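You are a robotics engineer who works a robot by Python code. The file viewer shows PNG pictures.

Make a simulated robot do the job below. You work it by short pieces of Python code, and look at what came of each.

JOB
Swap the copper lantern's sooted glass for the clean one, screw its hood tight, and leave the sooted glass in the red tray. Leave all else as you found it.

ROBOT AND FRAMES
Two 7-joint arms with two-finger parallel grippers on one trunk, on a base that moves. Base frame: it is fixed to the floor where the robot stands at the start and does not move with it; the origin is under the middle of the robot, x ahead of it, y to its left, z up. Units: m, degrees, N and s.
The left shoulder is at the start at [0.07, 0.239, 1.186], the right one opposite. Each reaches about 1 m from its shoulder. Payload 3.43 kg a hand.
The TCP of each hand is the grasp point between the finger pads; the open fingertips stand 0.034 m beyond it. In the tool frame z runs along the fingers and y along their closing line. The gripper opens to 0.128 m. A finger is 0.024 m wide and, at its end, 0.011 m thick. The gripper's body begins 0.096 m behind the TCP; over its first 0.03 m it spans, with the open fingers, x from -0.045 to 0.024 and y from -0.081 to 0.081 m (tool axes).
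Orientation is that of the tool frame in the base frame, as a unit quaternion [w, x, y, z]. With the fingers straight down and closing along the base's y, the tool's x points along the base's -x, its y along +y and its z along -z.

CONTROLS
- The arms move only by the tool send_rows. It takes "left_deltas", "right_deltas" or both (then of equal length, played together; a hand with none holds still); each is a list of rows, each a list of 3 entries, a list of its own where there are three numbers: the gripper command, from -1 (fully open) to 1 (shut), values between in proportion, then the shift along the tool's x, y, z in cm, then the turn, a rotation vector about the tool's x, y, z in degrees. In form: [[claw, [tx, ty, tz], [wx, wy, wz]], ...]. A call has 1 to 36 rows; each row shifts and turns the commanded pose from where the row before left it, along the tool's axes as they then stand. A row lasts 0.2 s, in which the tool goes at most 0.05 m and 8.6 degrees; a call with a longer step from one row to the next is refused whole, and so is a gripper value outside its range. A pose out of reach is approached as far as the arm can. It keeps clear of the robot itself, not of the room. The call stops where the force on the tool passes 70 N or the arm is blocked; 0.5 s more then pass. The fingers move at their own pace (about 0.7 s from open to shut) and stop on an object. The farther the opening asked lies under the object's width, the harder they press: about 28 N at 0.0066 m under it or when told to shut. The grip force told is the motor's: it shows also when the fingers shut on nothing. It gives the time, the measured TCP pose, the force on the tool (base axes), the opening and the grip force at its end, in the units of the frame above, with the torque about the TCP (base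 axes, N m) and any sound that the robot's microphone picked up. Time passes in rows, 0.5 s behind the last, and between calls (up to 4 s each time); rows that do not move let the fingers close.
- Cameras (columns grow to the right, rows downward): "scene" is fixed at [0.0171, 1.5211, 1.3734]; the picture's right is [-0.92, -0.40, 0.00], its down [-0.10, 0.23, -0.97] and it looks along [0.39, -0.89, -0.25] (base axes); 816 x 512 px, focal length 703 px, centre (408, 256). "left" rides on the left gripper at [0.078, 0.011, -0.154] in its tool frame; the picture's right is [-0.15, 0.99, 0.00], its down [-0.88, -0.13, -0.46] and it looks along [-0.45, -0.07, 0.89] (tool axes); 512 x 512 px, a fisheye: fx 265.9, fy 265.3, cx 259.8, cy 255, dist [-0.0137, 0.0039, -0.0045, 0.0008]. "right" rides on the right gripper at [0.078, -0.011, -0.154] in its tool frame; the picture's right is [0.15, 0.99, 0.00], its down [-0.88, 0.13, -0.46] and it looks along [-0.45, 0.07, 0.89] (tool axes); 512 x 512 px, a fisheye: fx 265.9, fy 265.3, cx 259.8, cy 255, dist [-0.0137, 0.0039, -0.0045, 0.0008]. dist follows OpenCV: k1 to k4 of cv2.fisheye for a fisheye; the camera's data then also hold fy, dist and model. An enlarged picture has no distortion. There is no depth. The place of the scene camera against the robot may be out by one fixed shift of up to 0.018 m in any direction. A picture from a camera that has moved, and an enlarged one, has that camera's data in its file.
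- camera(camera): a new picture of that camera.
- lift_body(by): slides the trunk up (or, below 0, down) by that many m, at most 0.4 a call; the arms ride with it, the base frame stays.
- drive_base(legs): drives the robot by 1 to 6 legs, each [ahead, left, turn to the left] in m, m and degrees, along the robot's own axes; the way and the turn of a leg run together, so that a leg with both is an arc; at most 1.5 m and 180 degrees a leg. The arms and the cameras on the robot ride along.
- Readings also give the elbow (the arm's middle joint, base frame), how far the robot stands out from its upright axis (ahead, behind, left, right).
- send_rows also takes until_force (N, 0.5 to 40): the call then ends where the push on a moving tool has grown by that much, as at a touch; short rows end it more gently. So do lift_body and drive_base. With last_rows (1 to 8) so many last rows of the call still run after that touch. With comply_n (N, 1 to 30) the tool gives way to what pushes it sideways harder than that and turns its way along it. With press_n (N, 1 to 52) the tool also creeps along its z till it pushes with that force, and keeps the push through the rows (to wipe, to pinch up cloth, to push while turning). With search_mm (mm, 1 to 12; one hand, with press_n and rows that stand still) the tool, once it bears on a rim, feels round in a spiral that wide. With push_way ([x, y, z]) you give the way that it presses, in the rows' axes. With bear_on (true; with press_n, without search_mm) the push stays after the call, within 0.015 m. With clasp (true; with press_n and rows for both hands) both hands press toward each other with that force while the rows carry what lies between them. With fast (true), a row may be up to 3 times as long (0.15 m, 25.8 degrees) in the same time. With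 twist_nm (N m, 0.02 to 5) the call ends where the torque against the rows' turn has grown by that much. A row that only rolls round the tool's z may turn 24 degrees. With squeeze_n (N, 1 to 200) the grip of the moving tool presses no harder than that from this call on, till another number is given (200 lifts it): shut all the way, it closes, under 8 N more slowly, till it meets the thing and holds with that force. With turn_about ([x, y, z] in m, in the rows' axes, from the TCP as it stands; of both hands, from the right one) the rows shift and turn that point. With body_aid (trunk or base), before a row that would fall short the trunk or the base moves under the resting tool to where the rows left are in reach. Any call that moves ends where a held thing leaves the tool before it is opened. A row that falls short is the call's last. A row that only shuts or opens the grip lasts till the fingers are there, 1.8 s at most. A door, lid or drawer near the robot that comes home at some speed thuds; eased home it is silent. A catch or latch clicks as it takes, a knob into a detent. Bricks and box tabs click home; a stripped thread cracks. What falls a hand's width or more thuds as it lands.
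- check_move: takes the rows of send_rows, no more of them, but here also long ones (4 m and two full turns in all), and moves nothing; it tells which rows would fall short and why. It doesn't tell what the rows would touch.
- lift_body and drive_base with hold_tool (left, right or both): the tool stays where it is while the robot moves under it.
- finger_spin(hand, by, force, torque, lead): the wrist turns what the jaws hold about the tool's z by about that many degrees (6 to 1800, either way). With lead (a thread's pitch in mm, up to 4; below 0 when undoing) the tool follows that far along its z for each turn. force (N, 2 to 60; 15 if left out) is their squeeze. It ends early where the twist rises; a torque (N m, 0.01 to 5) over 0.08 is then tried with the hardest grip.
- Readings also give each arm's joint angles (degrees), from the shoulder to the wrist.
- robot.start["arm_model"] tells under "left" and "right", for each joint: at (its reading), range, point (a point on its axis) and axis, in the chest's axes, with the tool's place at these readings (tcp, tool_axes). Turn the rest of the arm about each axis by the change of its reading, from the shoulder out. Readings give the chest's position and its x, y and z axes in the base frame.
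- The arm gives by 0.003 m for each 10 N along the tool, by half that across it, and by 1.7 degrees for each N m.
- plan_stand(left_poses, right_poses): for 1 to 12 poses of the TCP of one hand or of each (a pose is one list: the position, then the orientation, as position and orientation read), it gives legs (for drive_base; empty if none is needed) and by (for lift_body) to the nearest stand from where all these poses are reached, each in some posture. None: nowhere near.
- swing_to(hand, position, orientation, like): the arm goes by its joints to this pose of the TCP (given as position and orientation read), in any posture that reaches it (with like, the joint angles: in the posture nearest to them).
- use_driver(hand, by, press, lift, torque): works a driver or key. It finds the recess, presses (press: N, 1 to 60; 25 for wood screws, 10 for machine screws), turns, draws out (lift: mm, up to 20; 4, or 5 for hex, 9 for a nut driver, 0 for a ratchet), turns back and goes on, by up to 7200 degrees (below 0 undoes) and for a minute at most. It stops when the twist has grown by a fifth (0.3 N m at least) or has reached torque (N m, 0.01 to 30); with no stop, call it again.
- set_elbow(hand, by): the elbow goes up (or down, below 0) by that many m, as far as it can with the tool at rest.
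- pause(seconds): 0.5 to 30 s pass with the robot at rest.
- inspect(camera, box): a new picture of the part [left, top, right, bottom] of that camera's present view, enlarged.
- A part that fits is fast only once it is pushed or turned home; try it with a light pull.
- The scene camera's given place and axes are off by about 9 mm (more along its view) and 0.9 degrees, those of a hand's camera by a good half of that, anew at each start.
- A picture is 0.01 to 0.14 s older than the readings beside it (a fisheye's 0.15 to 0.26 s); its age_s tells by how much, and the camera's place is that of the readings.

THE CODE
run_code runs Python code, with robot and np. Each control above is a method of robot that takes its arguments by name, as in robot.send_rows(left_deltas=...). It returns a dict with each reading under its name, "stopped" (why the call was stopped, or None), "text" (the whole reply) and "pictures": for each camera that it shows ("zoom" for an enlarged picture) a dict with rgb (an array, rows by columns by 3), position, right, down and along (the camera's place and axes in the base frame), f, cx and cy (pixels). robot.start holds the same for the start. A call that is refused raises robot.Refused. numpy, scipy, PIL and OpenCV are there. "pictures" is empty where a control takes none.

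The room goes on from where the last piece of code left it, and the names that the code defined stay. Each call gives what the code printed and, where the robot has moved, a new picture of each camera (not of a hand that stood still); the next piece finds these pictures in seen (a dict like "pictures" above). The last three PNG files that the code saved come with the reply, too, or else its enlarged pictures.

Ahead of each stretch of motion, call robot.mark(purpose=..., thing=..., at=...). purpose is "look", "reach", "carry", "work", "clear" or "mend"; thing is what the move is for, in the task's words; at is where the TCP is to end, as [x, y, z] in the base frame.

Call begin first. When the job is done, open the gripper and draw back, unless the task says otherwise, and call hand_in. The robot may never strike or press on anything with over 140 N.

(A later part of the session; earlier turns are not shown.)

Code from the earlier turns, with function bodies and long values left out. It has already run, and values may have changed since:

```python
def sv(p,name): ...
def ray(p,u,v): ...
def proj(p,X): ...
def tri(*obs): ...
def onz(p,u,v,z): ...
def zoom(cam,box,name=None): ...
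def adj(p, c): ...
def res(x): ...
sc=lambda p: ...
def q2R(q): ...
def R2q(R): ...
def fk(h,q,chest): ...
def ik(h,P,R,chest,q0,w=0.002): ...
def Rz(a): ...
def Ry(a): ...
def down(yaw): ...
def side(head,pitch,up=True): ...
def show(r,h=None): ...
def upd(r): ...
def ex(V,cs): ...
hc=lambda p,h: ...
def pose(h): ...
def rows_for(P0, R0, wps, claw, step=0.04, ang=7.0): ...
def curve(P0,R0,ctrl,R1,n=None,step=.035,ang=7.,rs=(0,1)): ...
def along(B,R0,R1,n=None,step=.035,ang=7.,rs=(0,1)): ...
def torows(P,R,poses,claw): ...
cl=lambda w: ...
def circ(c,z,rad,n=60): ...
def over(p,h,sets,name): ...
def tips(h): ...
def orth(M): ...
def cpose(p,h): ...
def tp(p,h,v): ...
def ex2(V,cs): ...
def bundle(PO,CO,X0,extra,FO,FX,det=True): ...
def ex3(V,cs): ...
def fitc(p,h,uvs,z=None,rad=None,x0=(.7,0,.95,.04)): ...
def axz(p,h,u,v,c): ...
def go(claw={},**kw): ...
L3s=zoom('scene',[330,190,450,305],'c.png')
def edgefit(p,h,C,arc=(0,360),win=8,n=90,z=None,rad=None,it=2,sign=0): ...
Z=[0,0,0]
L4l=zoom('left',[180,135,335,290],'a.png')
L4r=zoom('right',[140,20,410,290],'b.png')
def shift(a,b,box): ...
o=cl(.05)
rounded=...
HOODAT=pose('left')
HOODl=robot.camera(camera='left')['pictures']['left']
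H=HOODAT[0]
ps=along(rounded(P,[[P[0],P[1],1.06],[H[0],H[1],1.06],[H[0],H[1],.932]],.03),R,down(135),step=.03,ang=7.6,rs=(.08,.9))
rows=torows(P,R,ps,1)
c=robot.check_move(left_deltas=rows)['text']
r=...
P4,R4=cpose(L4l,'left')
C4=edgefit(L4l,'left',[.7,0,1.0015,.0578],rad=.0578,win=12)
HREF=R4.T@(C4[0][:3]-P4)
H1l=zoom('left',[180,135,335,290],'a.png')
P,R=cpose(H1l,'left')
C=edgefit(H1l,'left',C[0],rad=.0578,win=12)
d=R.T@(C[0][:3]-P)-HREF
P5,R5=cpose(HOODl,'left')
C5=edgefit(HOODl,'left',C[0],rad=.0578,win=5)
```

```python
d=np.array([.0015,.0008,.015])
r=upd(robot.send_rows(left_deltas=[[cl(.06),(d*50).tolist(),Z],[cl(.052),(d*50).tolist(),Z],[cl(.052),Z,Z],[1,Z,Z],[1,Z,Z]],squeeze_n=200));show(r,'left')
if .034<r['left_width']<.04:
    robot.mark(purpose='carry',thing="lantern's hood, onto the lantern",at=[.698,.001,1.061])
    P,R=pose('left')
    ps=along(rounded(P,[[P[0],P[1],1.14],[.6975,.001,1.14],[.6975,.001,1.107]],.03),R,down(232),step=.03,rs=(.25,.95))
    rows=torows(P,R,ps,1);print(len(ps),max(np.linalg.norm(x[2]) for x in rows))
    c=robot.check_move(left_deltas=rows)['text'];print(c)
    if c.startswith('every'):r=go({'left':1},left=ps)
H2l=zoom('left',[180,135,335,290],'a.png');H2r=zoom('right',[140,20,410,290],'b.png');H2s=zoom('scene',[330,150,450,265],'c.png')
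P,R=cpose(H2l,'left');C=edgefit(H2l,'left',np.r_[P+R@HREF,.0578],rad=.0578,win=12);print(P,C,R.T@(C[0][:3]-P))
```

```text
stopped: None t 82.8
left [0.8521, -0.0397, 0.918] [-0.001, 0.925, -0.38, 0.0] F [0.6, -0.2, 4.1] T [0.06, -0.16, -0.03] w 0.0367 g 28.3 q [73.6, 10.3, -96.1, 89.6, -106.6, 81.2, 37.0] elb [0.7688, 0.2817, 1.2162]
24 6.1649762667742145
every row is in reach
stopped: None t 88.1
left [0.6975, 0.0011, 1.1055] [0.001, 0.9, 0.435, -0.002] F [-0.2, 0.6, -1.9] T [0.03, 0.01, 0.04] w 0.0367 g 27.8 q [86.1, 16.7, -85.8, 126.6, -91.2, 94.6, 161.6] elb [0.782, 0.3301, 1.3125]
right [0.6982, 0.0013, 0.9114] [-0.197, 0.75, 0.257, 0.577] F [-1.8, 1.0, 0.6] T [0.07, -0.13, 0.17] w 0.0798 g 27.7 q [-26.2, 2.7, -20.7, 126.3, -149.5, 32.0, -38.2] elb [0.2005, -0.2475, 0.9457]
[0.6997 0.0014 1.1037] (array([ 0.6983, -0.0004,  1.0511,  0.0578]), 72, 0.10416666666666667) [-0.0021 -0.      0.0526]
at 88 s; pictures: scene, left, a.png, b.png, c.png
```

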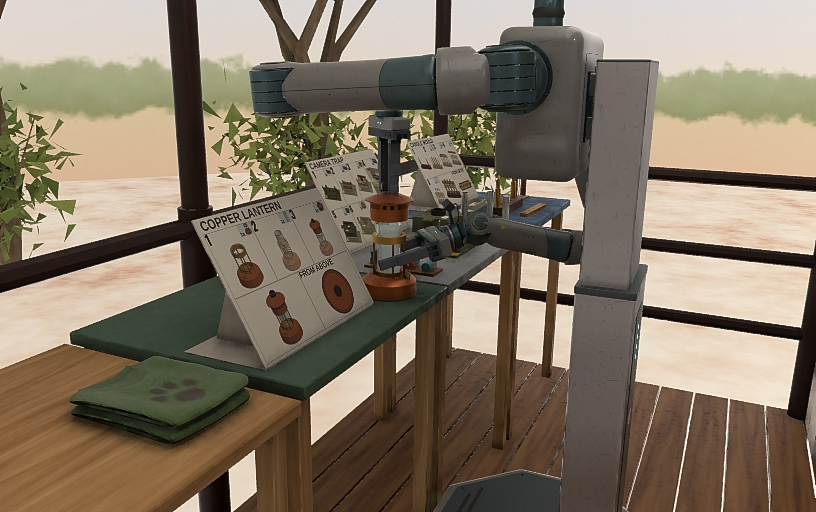

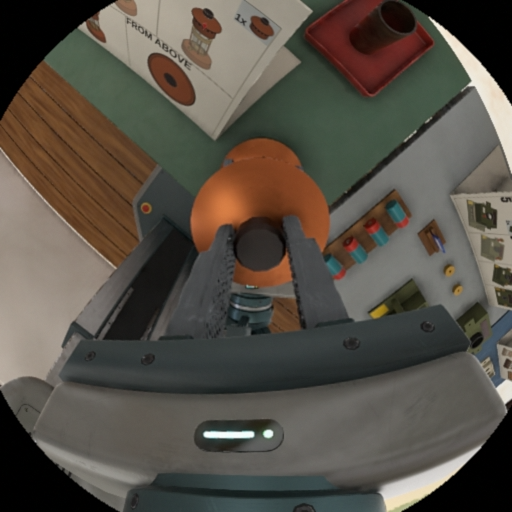

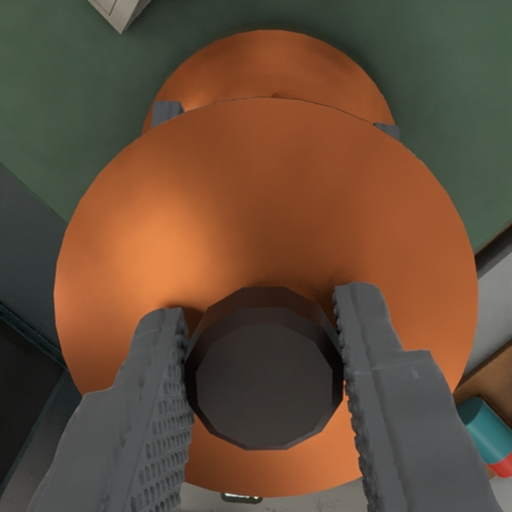

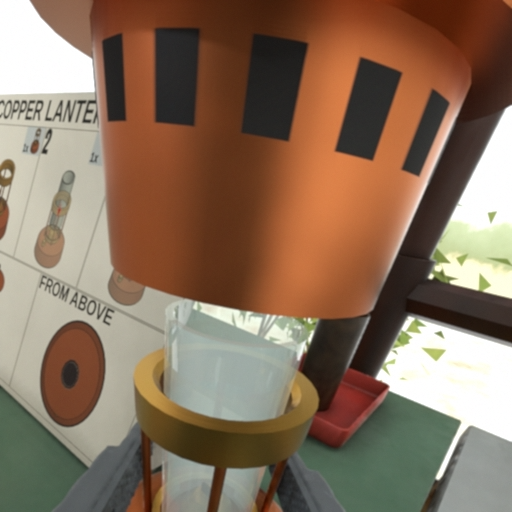

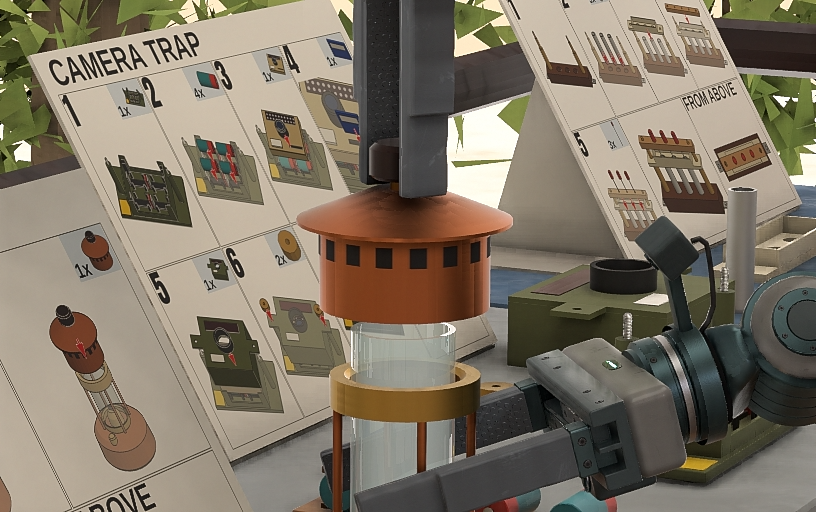

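```python
def silh(p,a_,b_,rad):
    q=hc(p,'right');az=[np.arctan2(*ray(q,*uv)[1][1::-1]) for uv in(a_,b_)];m=np.mean(az);D=rad/np.sin(abs(az[0]-az[1])/2)
    return np.degrees(m),D,q['position'][:2]+D*np.array([np.cos(m),np.sin(m)])
print(silh(H2r,(108,235),(386,280),.0455),silh(H2r,(92,40),(466,100),.0455),silh(H2r,(134,385),(319,402),.0402),silh(L4r,(123,390),(335,400),.0455),sep='\n')
a1=edgefit(H2r,'right',[.696,0,1.006,.0455],arc=(160,275),rad=.0455,win=14);a2=edgefit(H2r,'right',[.696,0,.954,.0402],arc=(160,275),rad=.0402,win=10);print(a1,a2)
over(H2r,'right',[circ(c[0],c[0][2],c[0][3]) for c in(a1,a2)],'a.png')
```

```text
(np.float64(33.72387785143157), np.float64(0.12644789799797213), array([0.6992, 0.0034]))
(np.float64(33.67627708066117), np.float64(0.1263652319996098), array([0.6992, 0.0033]))
(np.float64(33.57343803416171), np.float64(0.12565215241043123), array([0.6988, 0.0027]))
(np.float64(33.37704718485413), np.float64(0.12654539993107103), array([0.7005, 0.0027]))
Traceback (most recent call last):
  File "code44", line 6, in <module>
    a1=edgefit(H2r,'right',[.696,0,1.006,.0455],arc=(160,275),rad=.0455,win=14);a2=edgefit(H2r,'right',[.696,0,.954,.0402],arc=(160,275),rad=.0402,win=10);print(a1,a2)
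  File "code22", line 19, in edgefit
    C,f=fitc(p,h,uv,z=z,rad=rad,x0=C);f=abs(f[:len(uv)]);uv=uv[f<=max(.3,np.quantile(f,.85))]
        ~~~~^^^^^^^^^^^^^^^^^^^^^^^^^
  File "code20", line 13, in fitc
    s=least_squares(f,x);return s.x,s.fun.round(1)
  File "code20", line 5, in f
    X=o+D*((C[2]-o[2])/D[:,2:]);v=X[:,:2]-C[:2];rr=np.linalg.norm(v,axis=1);v/=rr[:,None]
                       ~^^^^^^
IndexError: too many indices for array: array is 1-dimensional, but 2 were indexed
at 88 s; pictures: none, as the robot has not moved
```

```python
P,R=pose('left');d=np.array([.0002,-.0003,0])
ps=[(P+d+[0,0,-z],R) for z in(.012,.024,.032,.036,.039,.042,.045,.048,.051)]
r=go({'left':1},left=ps,until_force=5);print(r['text'][:600])
z=zoom('scene',[330,190,450,305],'c.png');print(shift(L3s,z,(285,112,515,155)),shift(L3s,z,(330,410,530,491)));zoom('right',[140,20,410,290],'b.png');
```

```text
stopped: stopped in row 9 (left hand): the force on the tool changed by as much as was asked; the commanded pose now lies on the row's line, as far along as the tool got t 91.1
left [0.6984, 0.0018, 1.0599] [0.001, 0.9, 0.435, -0.002] F [-0.8, -1.2, -0.5] T [0.12, 0.02, 0.04] w 0.0367 g 28.0 q [81.9, 16.8, -89.4, 126.1, -97.3, 93.1, 161.0] elb [0.7779, 0.3316, 1.2811]
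right [0.6981, 0.0011, 0.9115] [-0.197, 0.75, 0.257, 0.577] F [-1.3, 0.4, 0.8] T [-0.43, -0.1, -0.42] w 0.0798 g 27.3 q [-26.2, 2.7, -20.7, 126.3, -149.5, 32.0, -38.2] elb [0.2005, -0.2475, 0.9457]
time_s: 91.1
left_position: [0.6984, 0.0018, 1.0599]
left_orientation: [0.001, 0.9, 0.435, -0.002]
left_wrist_force: [-0.8, -1.2, -0.5]
left_ft_torque: [0.12, 0.02, 0.04]
left_width: 0.0367
left_grip_force: 28.0
left_joint angles: [81.9, 16.8, -89.4, 126.1, -97.3, 93.1, 161.0]
left_elbow: [0.7779, 0.3316, 1.2811]
right_position: [0.6981, 0.0011, 0.9115]
right_orientation: [-0.197, 0.75, 0.257, 0.577]
right_wrist_force: [-1.3, 0.4, 0.8]
right_ft_torque: [-0.43, -0.1, -0.42]
right_width: 0.0798
right_grip_force: 27.3
right_joint angles: [-26.2, 2.7, -20.7, 126.3, -149.5, 32.0, -38.2]
right_elbow
(np.float64(5.11), np.float64(-10.08), 0.95) (np.float64(4.98), np.float64(0.84), 1.0)
at 91 s; pictures: scene, left, c.png, b.png
```

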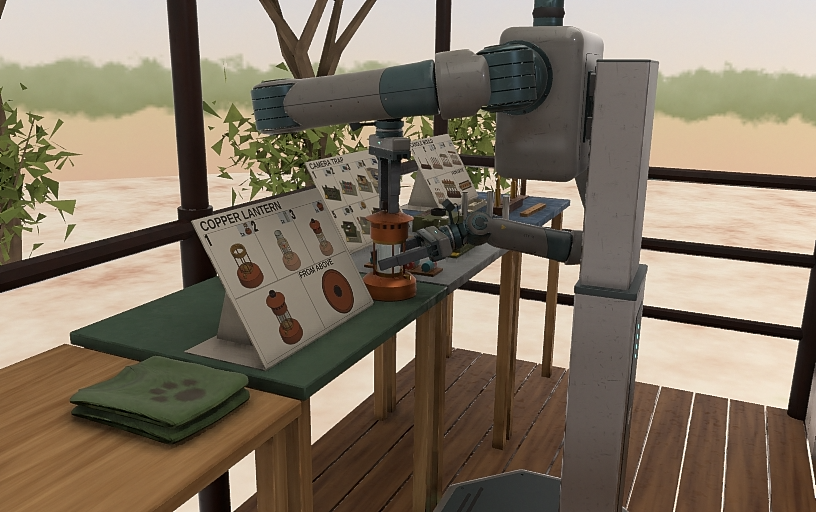

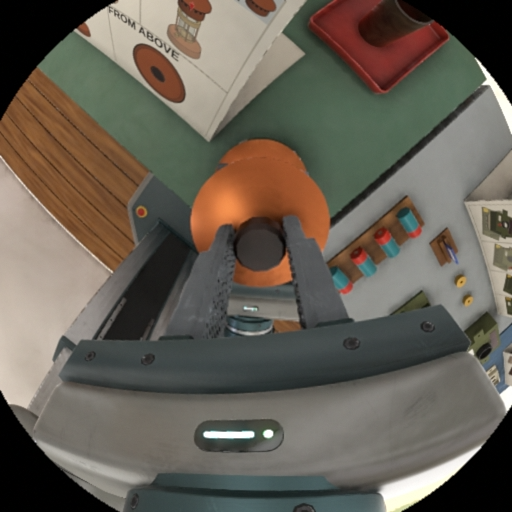

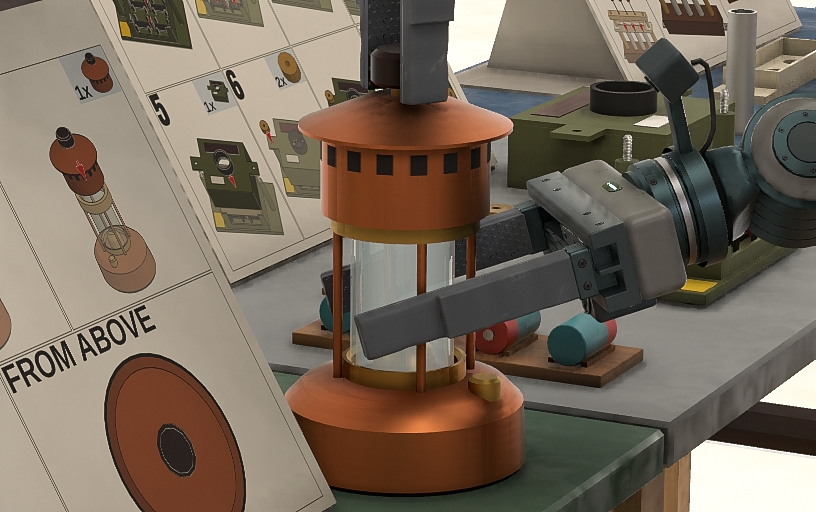

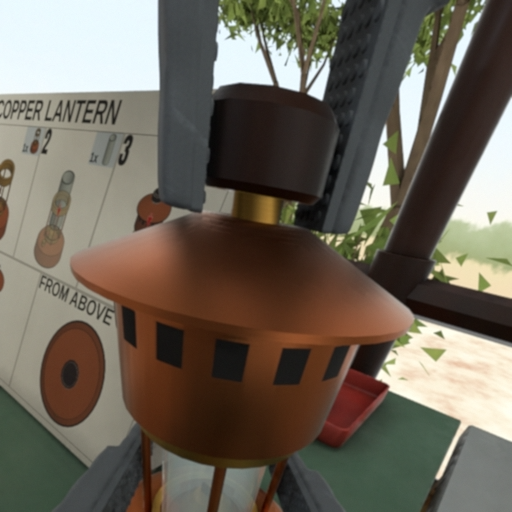

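```python
robot.mark(purpose='work',thing="screw the lantern's hood tight",at=[.698,.001,1.054])
def hgt():
    z=zoom('scene',[330,190,450,305],'c.png');a_,b_=shift(L3s,z,(285,112,515,155)),shift(L3s,z,(330,410,530,491))
    h=(b_[1]-a_[1])*.565;print('hood',a_,'tank',b_,'mm over first height',round(h,2));return h
ds=[10,15,20]+[22]*11+[18,10];print(sum(ds))
rows=[[1,[0,0,.2],Z]]+[[1,[0,0,.3*d/360],[0,0,d]] for d in ds]
try:r=upd(robot.send_rows(left_deltas=rows,twist_nm=.45,turn_about=[-.001,0,0]))
except robot.Refused as e:
    print(e);r=upd(robot.send_rows(left_deltas=rows,twist_nm=.45))
show(r);print([k for k in r if 'sound' in k or 'hear' in k]);hgt();zoom('right',[140,20,410,290],'b.png');
```

```text
315
stopped: None t 94.9
left [0.6961, 0.0022, 1.0574] [0.0, 0.663, 0.749, -0.001] F [-0.6, 1.3, 4.2] T [0.06, -0.03, 0.07] w 0.0367 g 28.1 q [92.2, 15.7, -100.5, 126.3, -94.2, 80.8, -152.3] elb [0.7836, 0.324, 1.3508]
right [0.6979, 0.001, 0.9115] [-0.197, 0.751, 0.257, 0.576] F [-2.1, -0.9, 0.2] T [-0.1, 0.05, -0.21] w 0.0798 g 28.5 q [-26.2, 2.6, -20.6, 126.5, -149.6, 32.2, -38.1] elb [0.1976, -0.2456, 0.9432]
[]
hood (np.float64(5.55), np.float64(-5.44), 0.93) tank (np.float64(5.38), np.float64(0.8), 0.99) mm over first height 3.53
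at 95 s; pictures: scene, left, c.png, b.png
```

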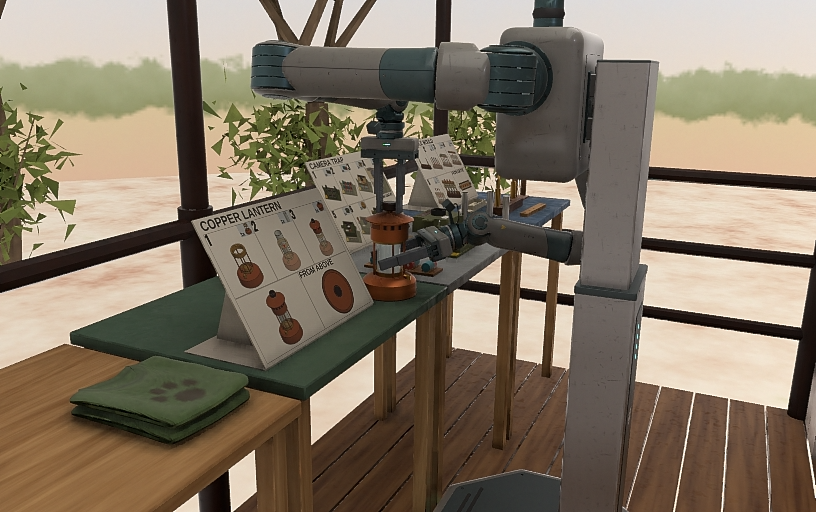

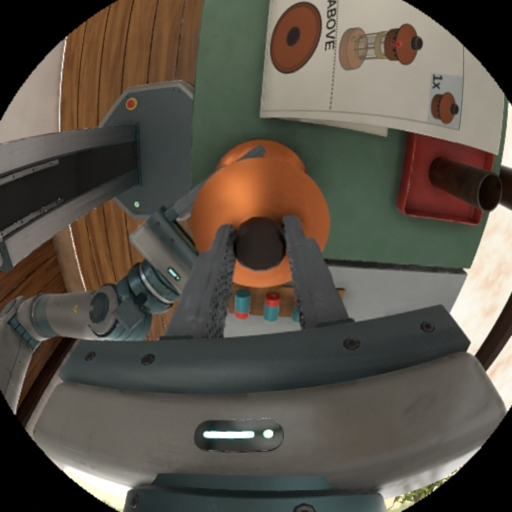

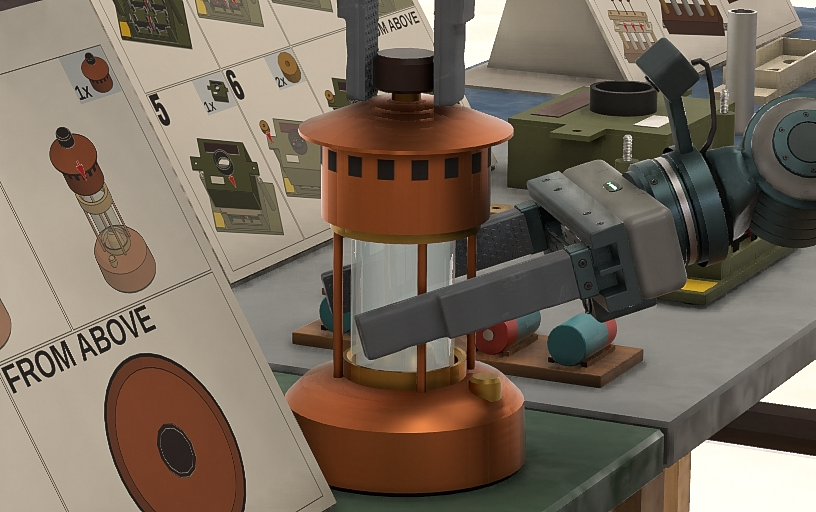

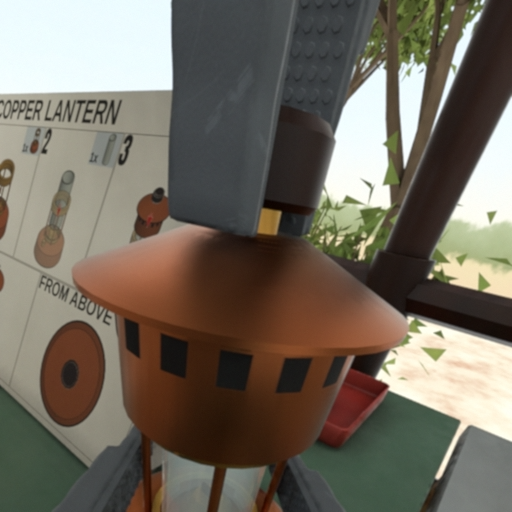

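```python
def back(deg,first=Z):
    n=int(np.ceil(deg/24))
    r=upd(robot.send_rows(left_deltas=[[o,Z,Z],[o,first,Z]][(first==Z):]+[[o,Z,[0,0,-deg/n]]]*n+[[1,Z,Z],[1,Z,Z]]));show(r,'left');return r
o=cl(.05)
back(240,[-.1,0,-.2])
ds=[12,20]+[22]*8+[20,12];print(sum(ds))
r=upd(robot.send_rows(left_deltas=[[1,[0,0,.3*d/360],[0,0,d]] for d in ds],twist_nm=.45));show(r);hgt();
```

```text
stopped: None t 99.4
left [0.6951, 0.0016, 1.0572] [0.001, 0.979, -0.202, 0.0] F [-2.9, -0.6, 0.3] T [0.1, -0.07, 0.06] w 0.0372 g 28.2 q [84.6, 16.5, -92.4, 126.3, -96.7, 89.9, 86.8] elb [0.7785, 0.3283, 1.2962]
240
stopped: None t 102.3
left [0.698, -0.0008, 1.0556] [0.0, 0.666, 0.746, 0.0] F [-2.4, 0.8, 0.9] T [-0.01, -0.09, 0.03] w 0.0372 g 28.3 q [91.8, 15.5, -100.7, 126.0, -94.6, 80.8, -152.5] elb [0.7804, 0.3228, 1.3495]
right [0.6966, 0.002, 0.9126] [-0.197, 0.751, 0.257, 0.576] F [-1.6, 0.6, 1.1] T [0.01, -0.07, -0.09] w 0.0798 g 27.8 q [-26.2, 2.6, -20.7, 126.3, -149.5, 31.9, -38.2] elb [0.1965, -0.248, 0.9443]
hood (np.float64(5.67), np.float64(-1.73), 0.94) tank (np.float64(5.76), np.float64(0.84), 0.99) mm over first height 1.45
at 102 s; pictures: scene, c.png
```

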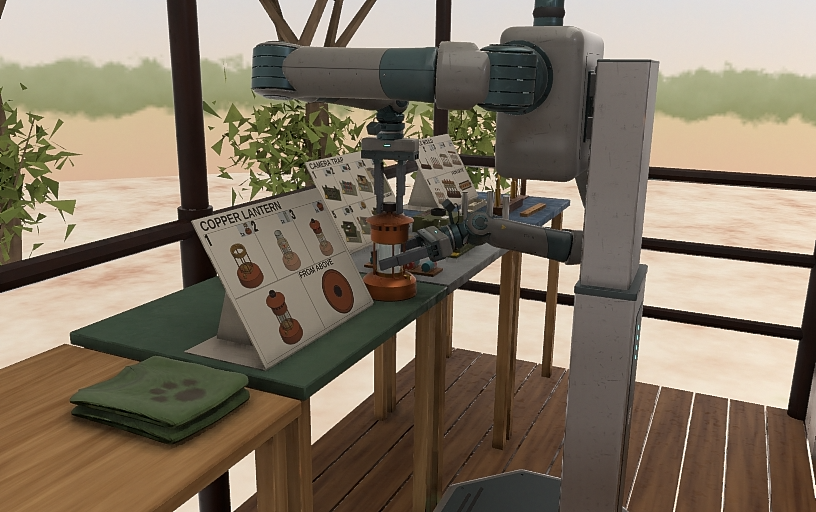

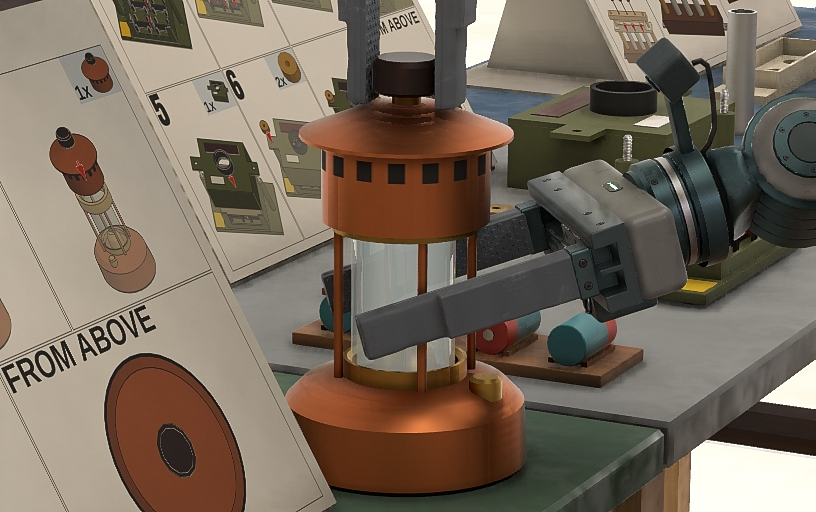

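```python
back(240)
def yaw():
    R=pose('left')[1];return np.degrees(np.arctan2(-R[1,0],-R[0,0]))
y0=yaw()
ds=[12,20,22,22,22,20,14,8]+[5]*18;print(sum(ds))
r=upd(robot.send_rows(left_deltas=[[1,[0,0,.3*d/360],[0,0,d]] for d in ds],twist_nm=.5));show(r);hgt();print('turned',(y0-yaw())%360);print(r['text'])
zoom('left',[180,135,335,290],'a.png');zoom('right',[140,20,410,290],'b.png');
```

```text
stopped: None t 105.9
left [0.6984, -0.0007, 1.0555] [0.0, 0.979, -0.202, -0.001] F [-0.7, -3.4, 2.0] T [0.01, -0.01, -0.03] w 0.037 g 27.8 q [83.8, 16.6, -92.1, 126.1, -97.1, 90.3, 86.5] elb [0.7777, 0.3253, 1.2929]
230
stopped: stopped in row 15 (left hand): the torque grew by the amount asked; the commanded pose is now the measured one t 110.0
left [0.6973, 0.0006, 1.0538] [0.0, 0.124, 0.992, 0.0] F [0.4, -0.4, -0.5] T [0.02, -0.11, -0.32] w 0.0367 g 28.3 q [90.1, 15.9, -98.8, 126.1, -95.2, 83.0, -83.6] elb [0.7812, 0.3255, 1.3351]
right [0.6966, 0.0023, 0.9126] [-0.196, 0.751, 0.255, 0.578] F [-1.0, 1.5, -0.5] T [-0.19, 0.27, 0.08] w 0.0798 g 28.4 q [-26.5, 2.2, -20.6, 126.6, -150.0, 32.1, -38.1] elb [0.1969, -0.2453, 0.9435]
hood (np.float64(5.28), np.float64(0.88), 0.95) tank (np.float64(5.57), np.float64(1.01), 0.99) mm over first height 0.07
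turned 170.93320675126907
time_s: 110.0
left_position: [0.6973, 0.0006, 1.0538]
left_orientation: [0.0, 0.124, 0.992, 0.0]
left_wrist_force: [0.4, -0.4, -0.5]
left_ft_torque: [0.02, -0.11, -0.32]
left_width: 0.0367
left_grip_force: 28.3
left_joint angles: [90.1, 15.9, -98.8, 126.1, -95.2, 83.0, -83.6]
left_elbow: [0.7812, 0.3255, 1.3351]
right_position: [0.6966, 0.0023, 0.9126]
right_orientation: [-0.196, 0.751, 0.255, 0.578]
right_wrist_force: [-1.0, 1.5, -0.5]
right_ft_torque: [-0.19, 0.27, 0.08]
right_width: 0.0798
right_grip_force: 28.4
right_joint angles: [-26.5, 2.2, -20.6, 126.6, -150.0, 32.1, -38.1]
right_elbow: [0.1969, -0.2453, 0.9435]
left joints allow a turn about the tool's z of: [90.0, -260.0]
trunk travel left (down, up): [-0.821, 0.119]
robot x, y, heading: [0.2925, 0.0009, -0.3]
stands out: [0.563, 0.299, 0.399, 0.315]
chest position: [0.2932, 0.0002, 1.34]
chest axes: [[1.0, -0.0031, -0.0023], [0.0031, 1.0, -0.0002], [0.0023, 0.0002, 1.0]]
stopped in row 15 (left hand): the torque grew by the amount asked; the commanded pose is now the measured one
at 110 s; pictures: scene, left, c.png, a.png, b.png
```

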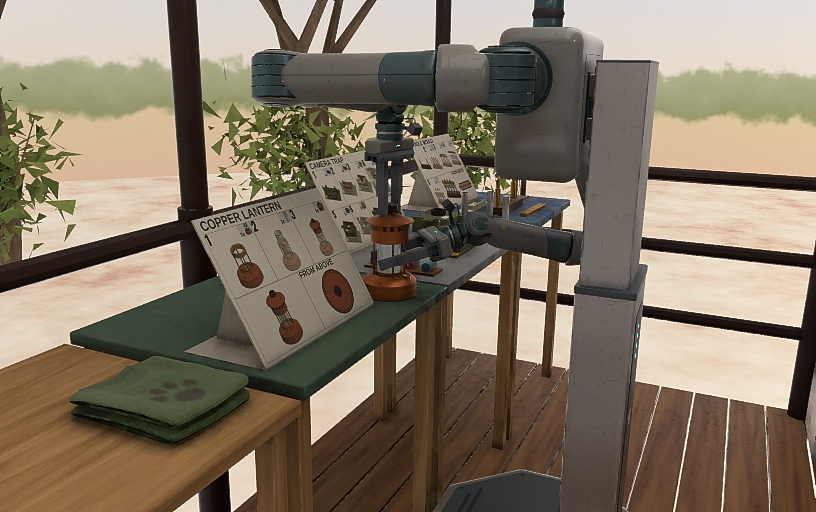

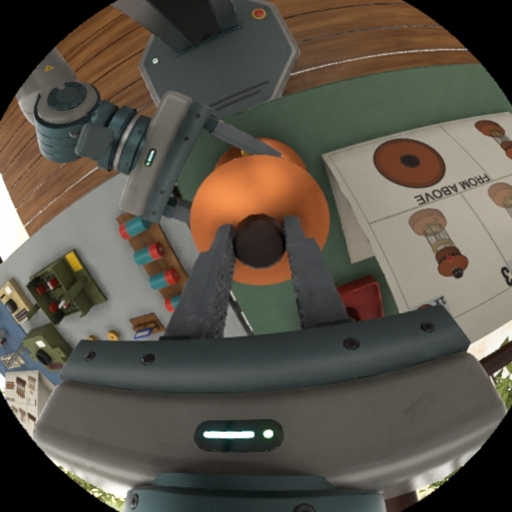

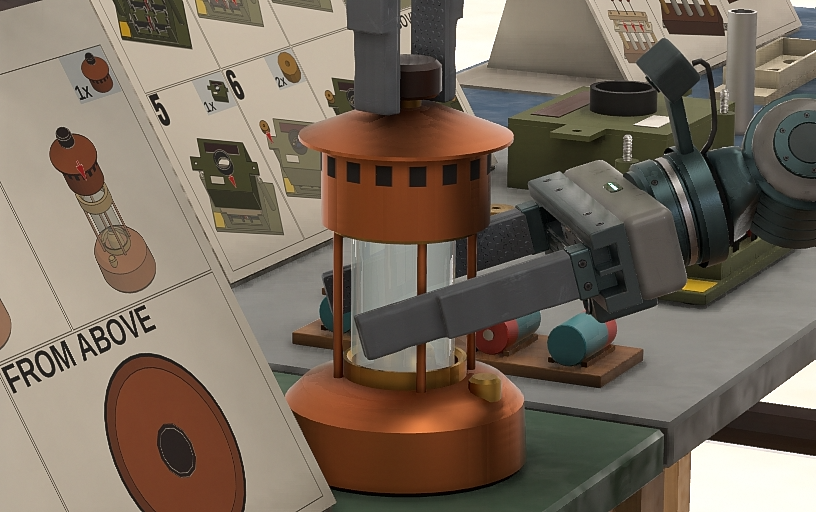

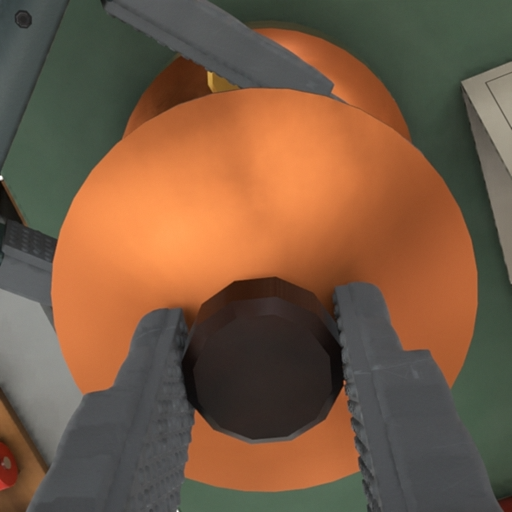

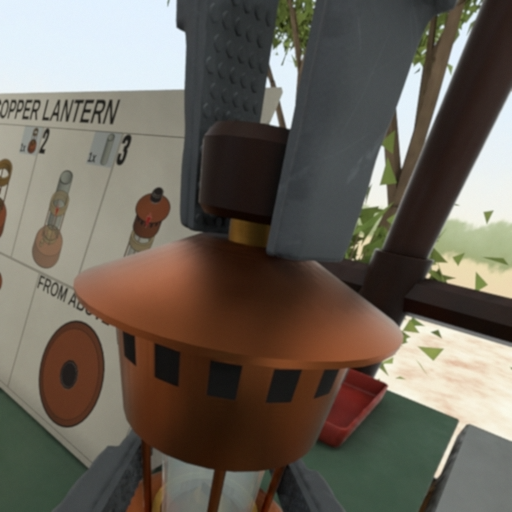

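```python
y0=yaw();zb4=zoom('right',[140,20,410,290])
r=upd(robot.send_rows(left_deltas=[[1,Z,[0,0,1.2]]]*12,twist_nm=.35));show(r);hgt();print('turned',(y0-yaw()));print(r['text'][-300:])
zoom('left',[180,135,335,290],'a.png');za4=zoom('right',[140,20,410,290],'b.png');print(shift(zb4,za4,(190,365,310,410)))
```

```text
stopped: stopped in row 4 (left hand): the torque grew by the amount asked; the commanded pose is now the measured one t 111.1
left [0.6975, 0.0005, 1.0538] [-0.001, 0.135, 0.991, 0.0] F [-0.9, 0.0, -0.4] T [-0.02, -0.03, -0.08] w 0.0367 g 27.8 q [90.0, 15.9, -98.7, 126.0, -95.2, 83.0, -84.8] elb [0.7844, 0.3242, 1.3362]
right [0.6966, 0.0022, 0.9126] [-0.195, 0.751, 0.254, 0.578] F [0.8, 1.7, -0.8] T [-0.01, -0.08, -0.31] w 0.0798 g 27.9 q [-26.6, 2.1, -20.5, 126.6, -150.0, 32.0, -38.2] elb [0.1969, -0.2453, 0.9435]
hood (np.float64(5.19), np.float64(0.85), 0.95) tank (np.float64(5.47), np.float64(1.02), 0.99) mm over first height 0.1
turned 1.2648341958229121
g: [0.2924, 0.0009, -0.3]
stands out: [0.563, 0.299, 0.399, 0.315]
chest position: [0.2932, 0.0002, 1.34]
chest axes: [[1.0, -0.0031, -0.0023], [0.0031, 1.0, -0.0003], [0.0023, 0.0003, 1.0]]
stopped in row 4 (left hand): the torque grew by the amount asked; the commanded pose is now the measured one
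(np.float64(-0.68), np.float64(0.07), 0.98)
at 111 s; pictures: scene, c.png, a.png, b.png
```

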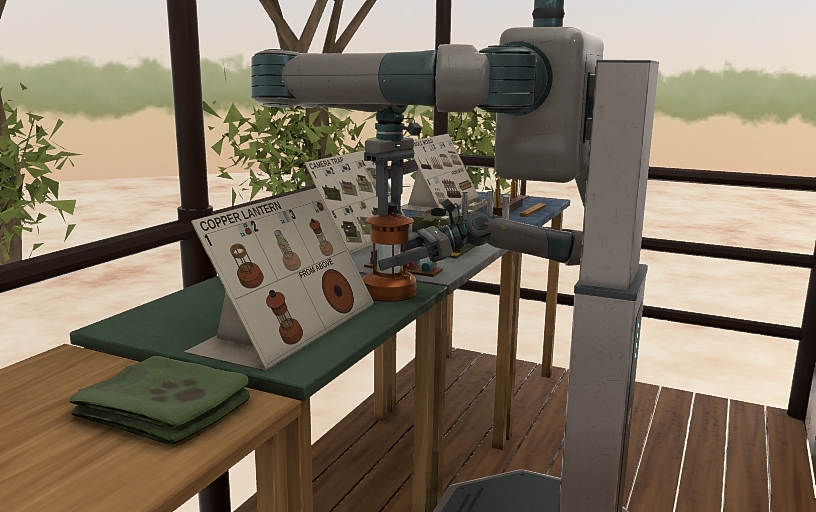

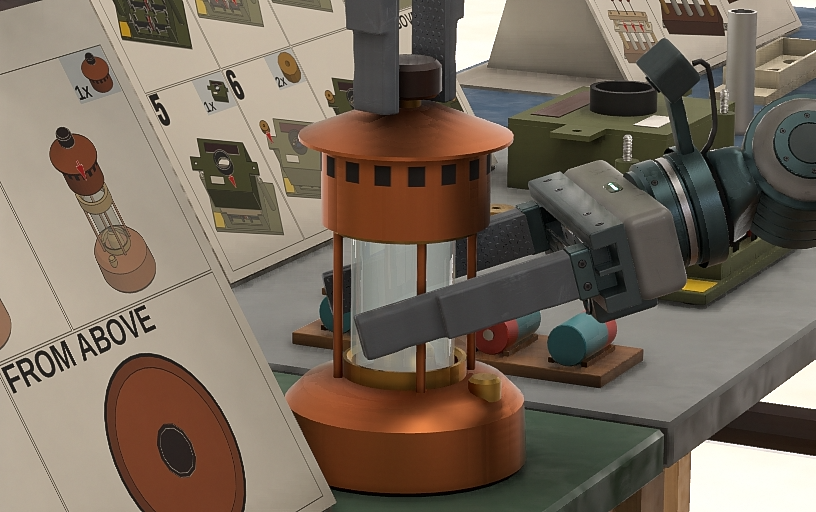

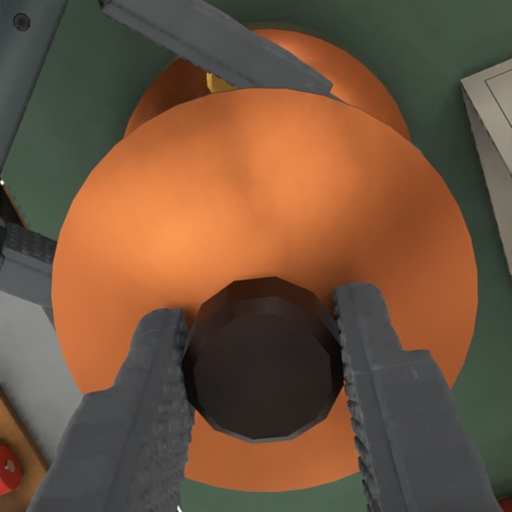

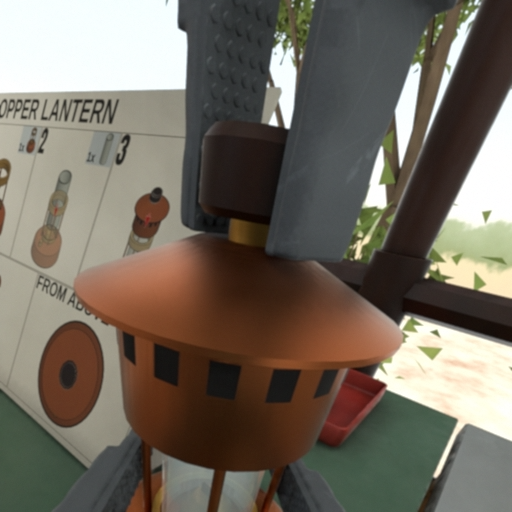

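```python
Pl,Rl=pose('left');Pr,Rr=pose('right')
pl=[(Pl,Rl)]*3+curve(Pl,Rl,[Pl+[0,0,.09],Pl+[-.02,.03,.14]],Rl,n=8)
pr=[(Pr,Rr)]*3+along(rounded(Pr,[Pr-Rr[:,2]*.085,Pr-Rr[:,2]*.125+[0,-.025,0]]),Rr,Rr,n=8)
c=robot.check_move(left_deltas=torows(Pl,Rl,pl,-1),right_deltas=torows(Pr,Rr,pr,-1))['text'];print(c)
if c.startswith('every'):
    robot.mark(purpose='clear',thing="copper lantern",at=pl[-1][0].tolist())
    r=go({'left':-1,'right':-1},left=pl,right=pr)
zoom('scene',[330,195,450,305],'a.png');zoom('right',[170,40,420,290],'b.png');zf=zoom('scene',[180,180,390,380],'c.png')
```

```text
every row is in reach
stopped: None t 115.2
left [0.6766, 0.0308, 1.1947] [-0.001, 0.13, 0.992, 0.0] F [-0.2, -1.2, -0.4] T [0.02, 0.01, 0.01] w 0.128 g 0.0 q [102.9, 20.6, -86.5, 130.8, -75.6, 88.1, -84.4] elb [0.7632, 0.3581, 1.4328]
right [0.6015, -0.097, 0.946] [-0.195, 0.751, 0.253, 0.578] F [0.2, 0.4, 1.1] T [0.03, -0.01, -0.02] w 0.1282 g 0.1 q [-42.7, 16.4, -13.1, 139.3, -136.9, 25.1, -42.1] elb [0.1023, -0.3496, 1.0162]
at 115 s; pictures: scene, right, left, a.png, b.png, c.png
```

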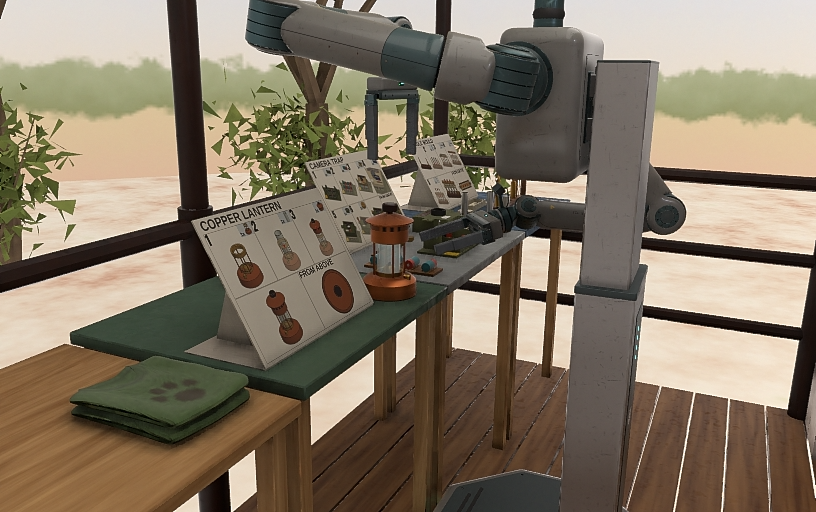

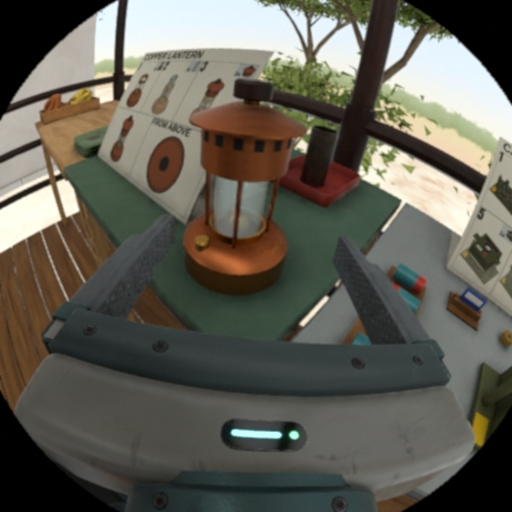

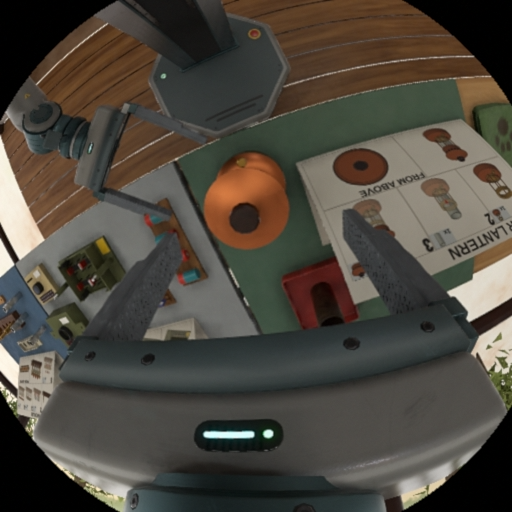

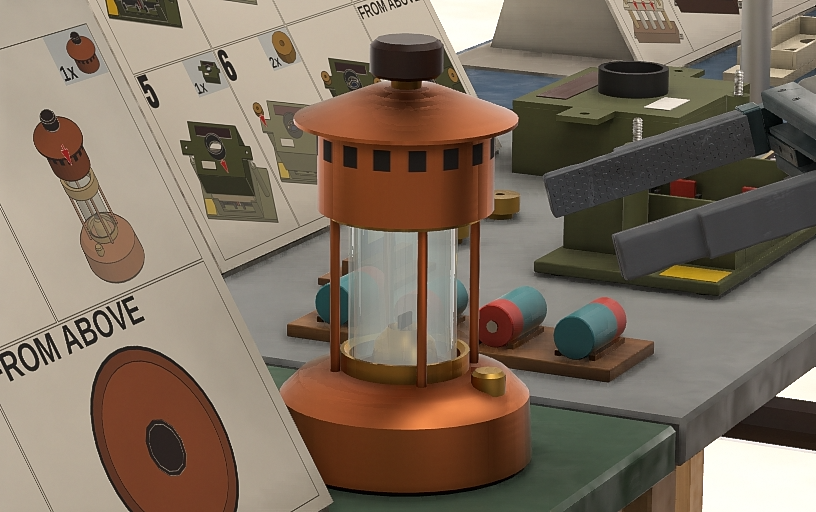

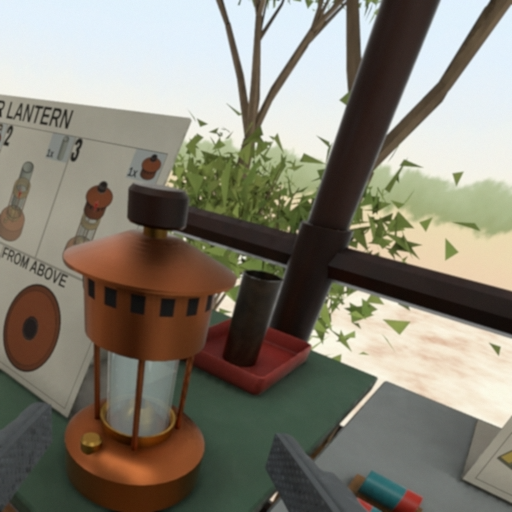

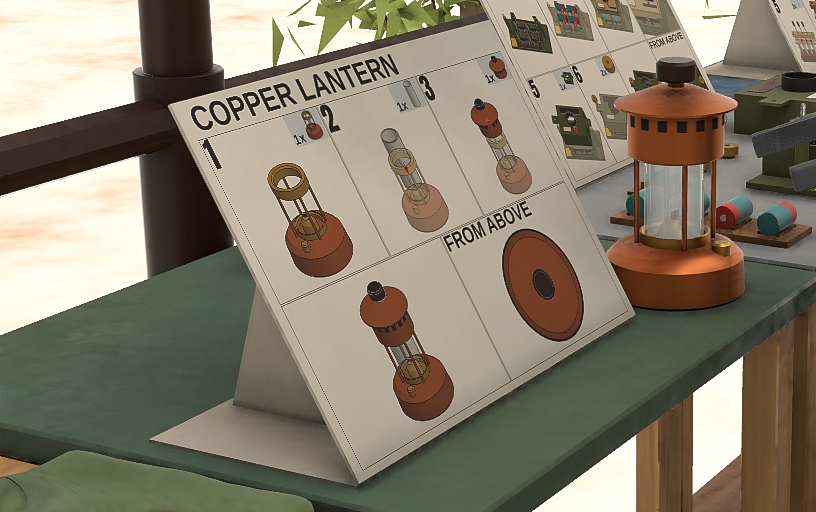

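Request:
hand_in()

```text
Handed in.
```

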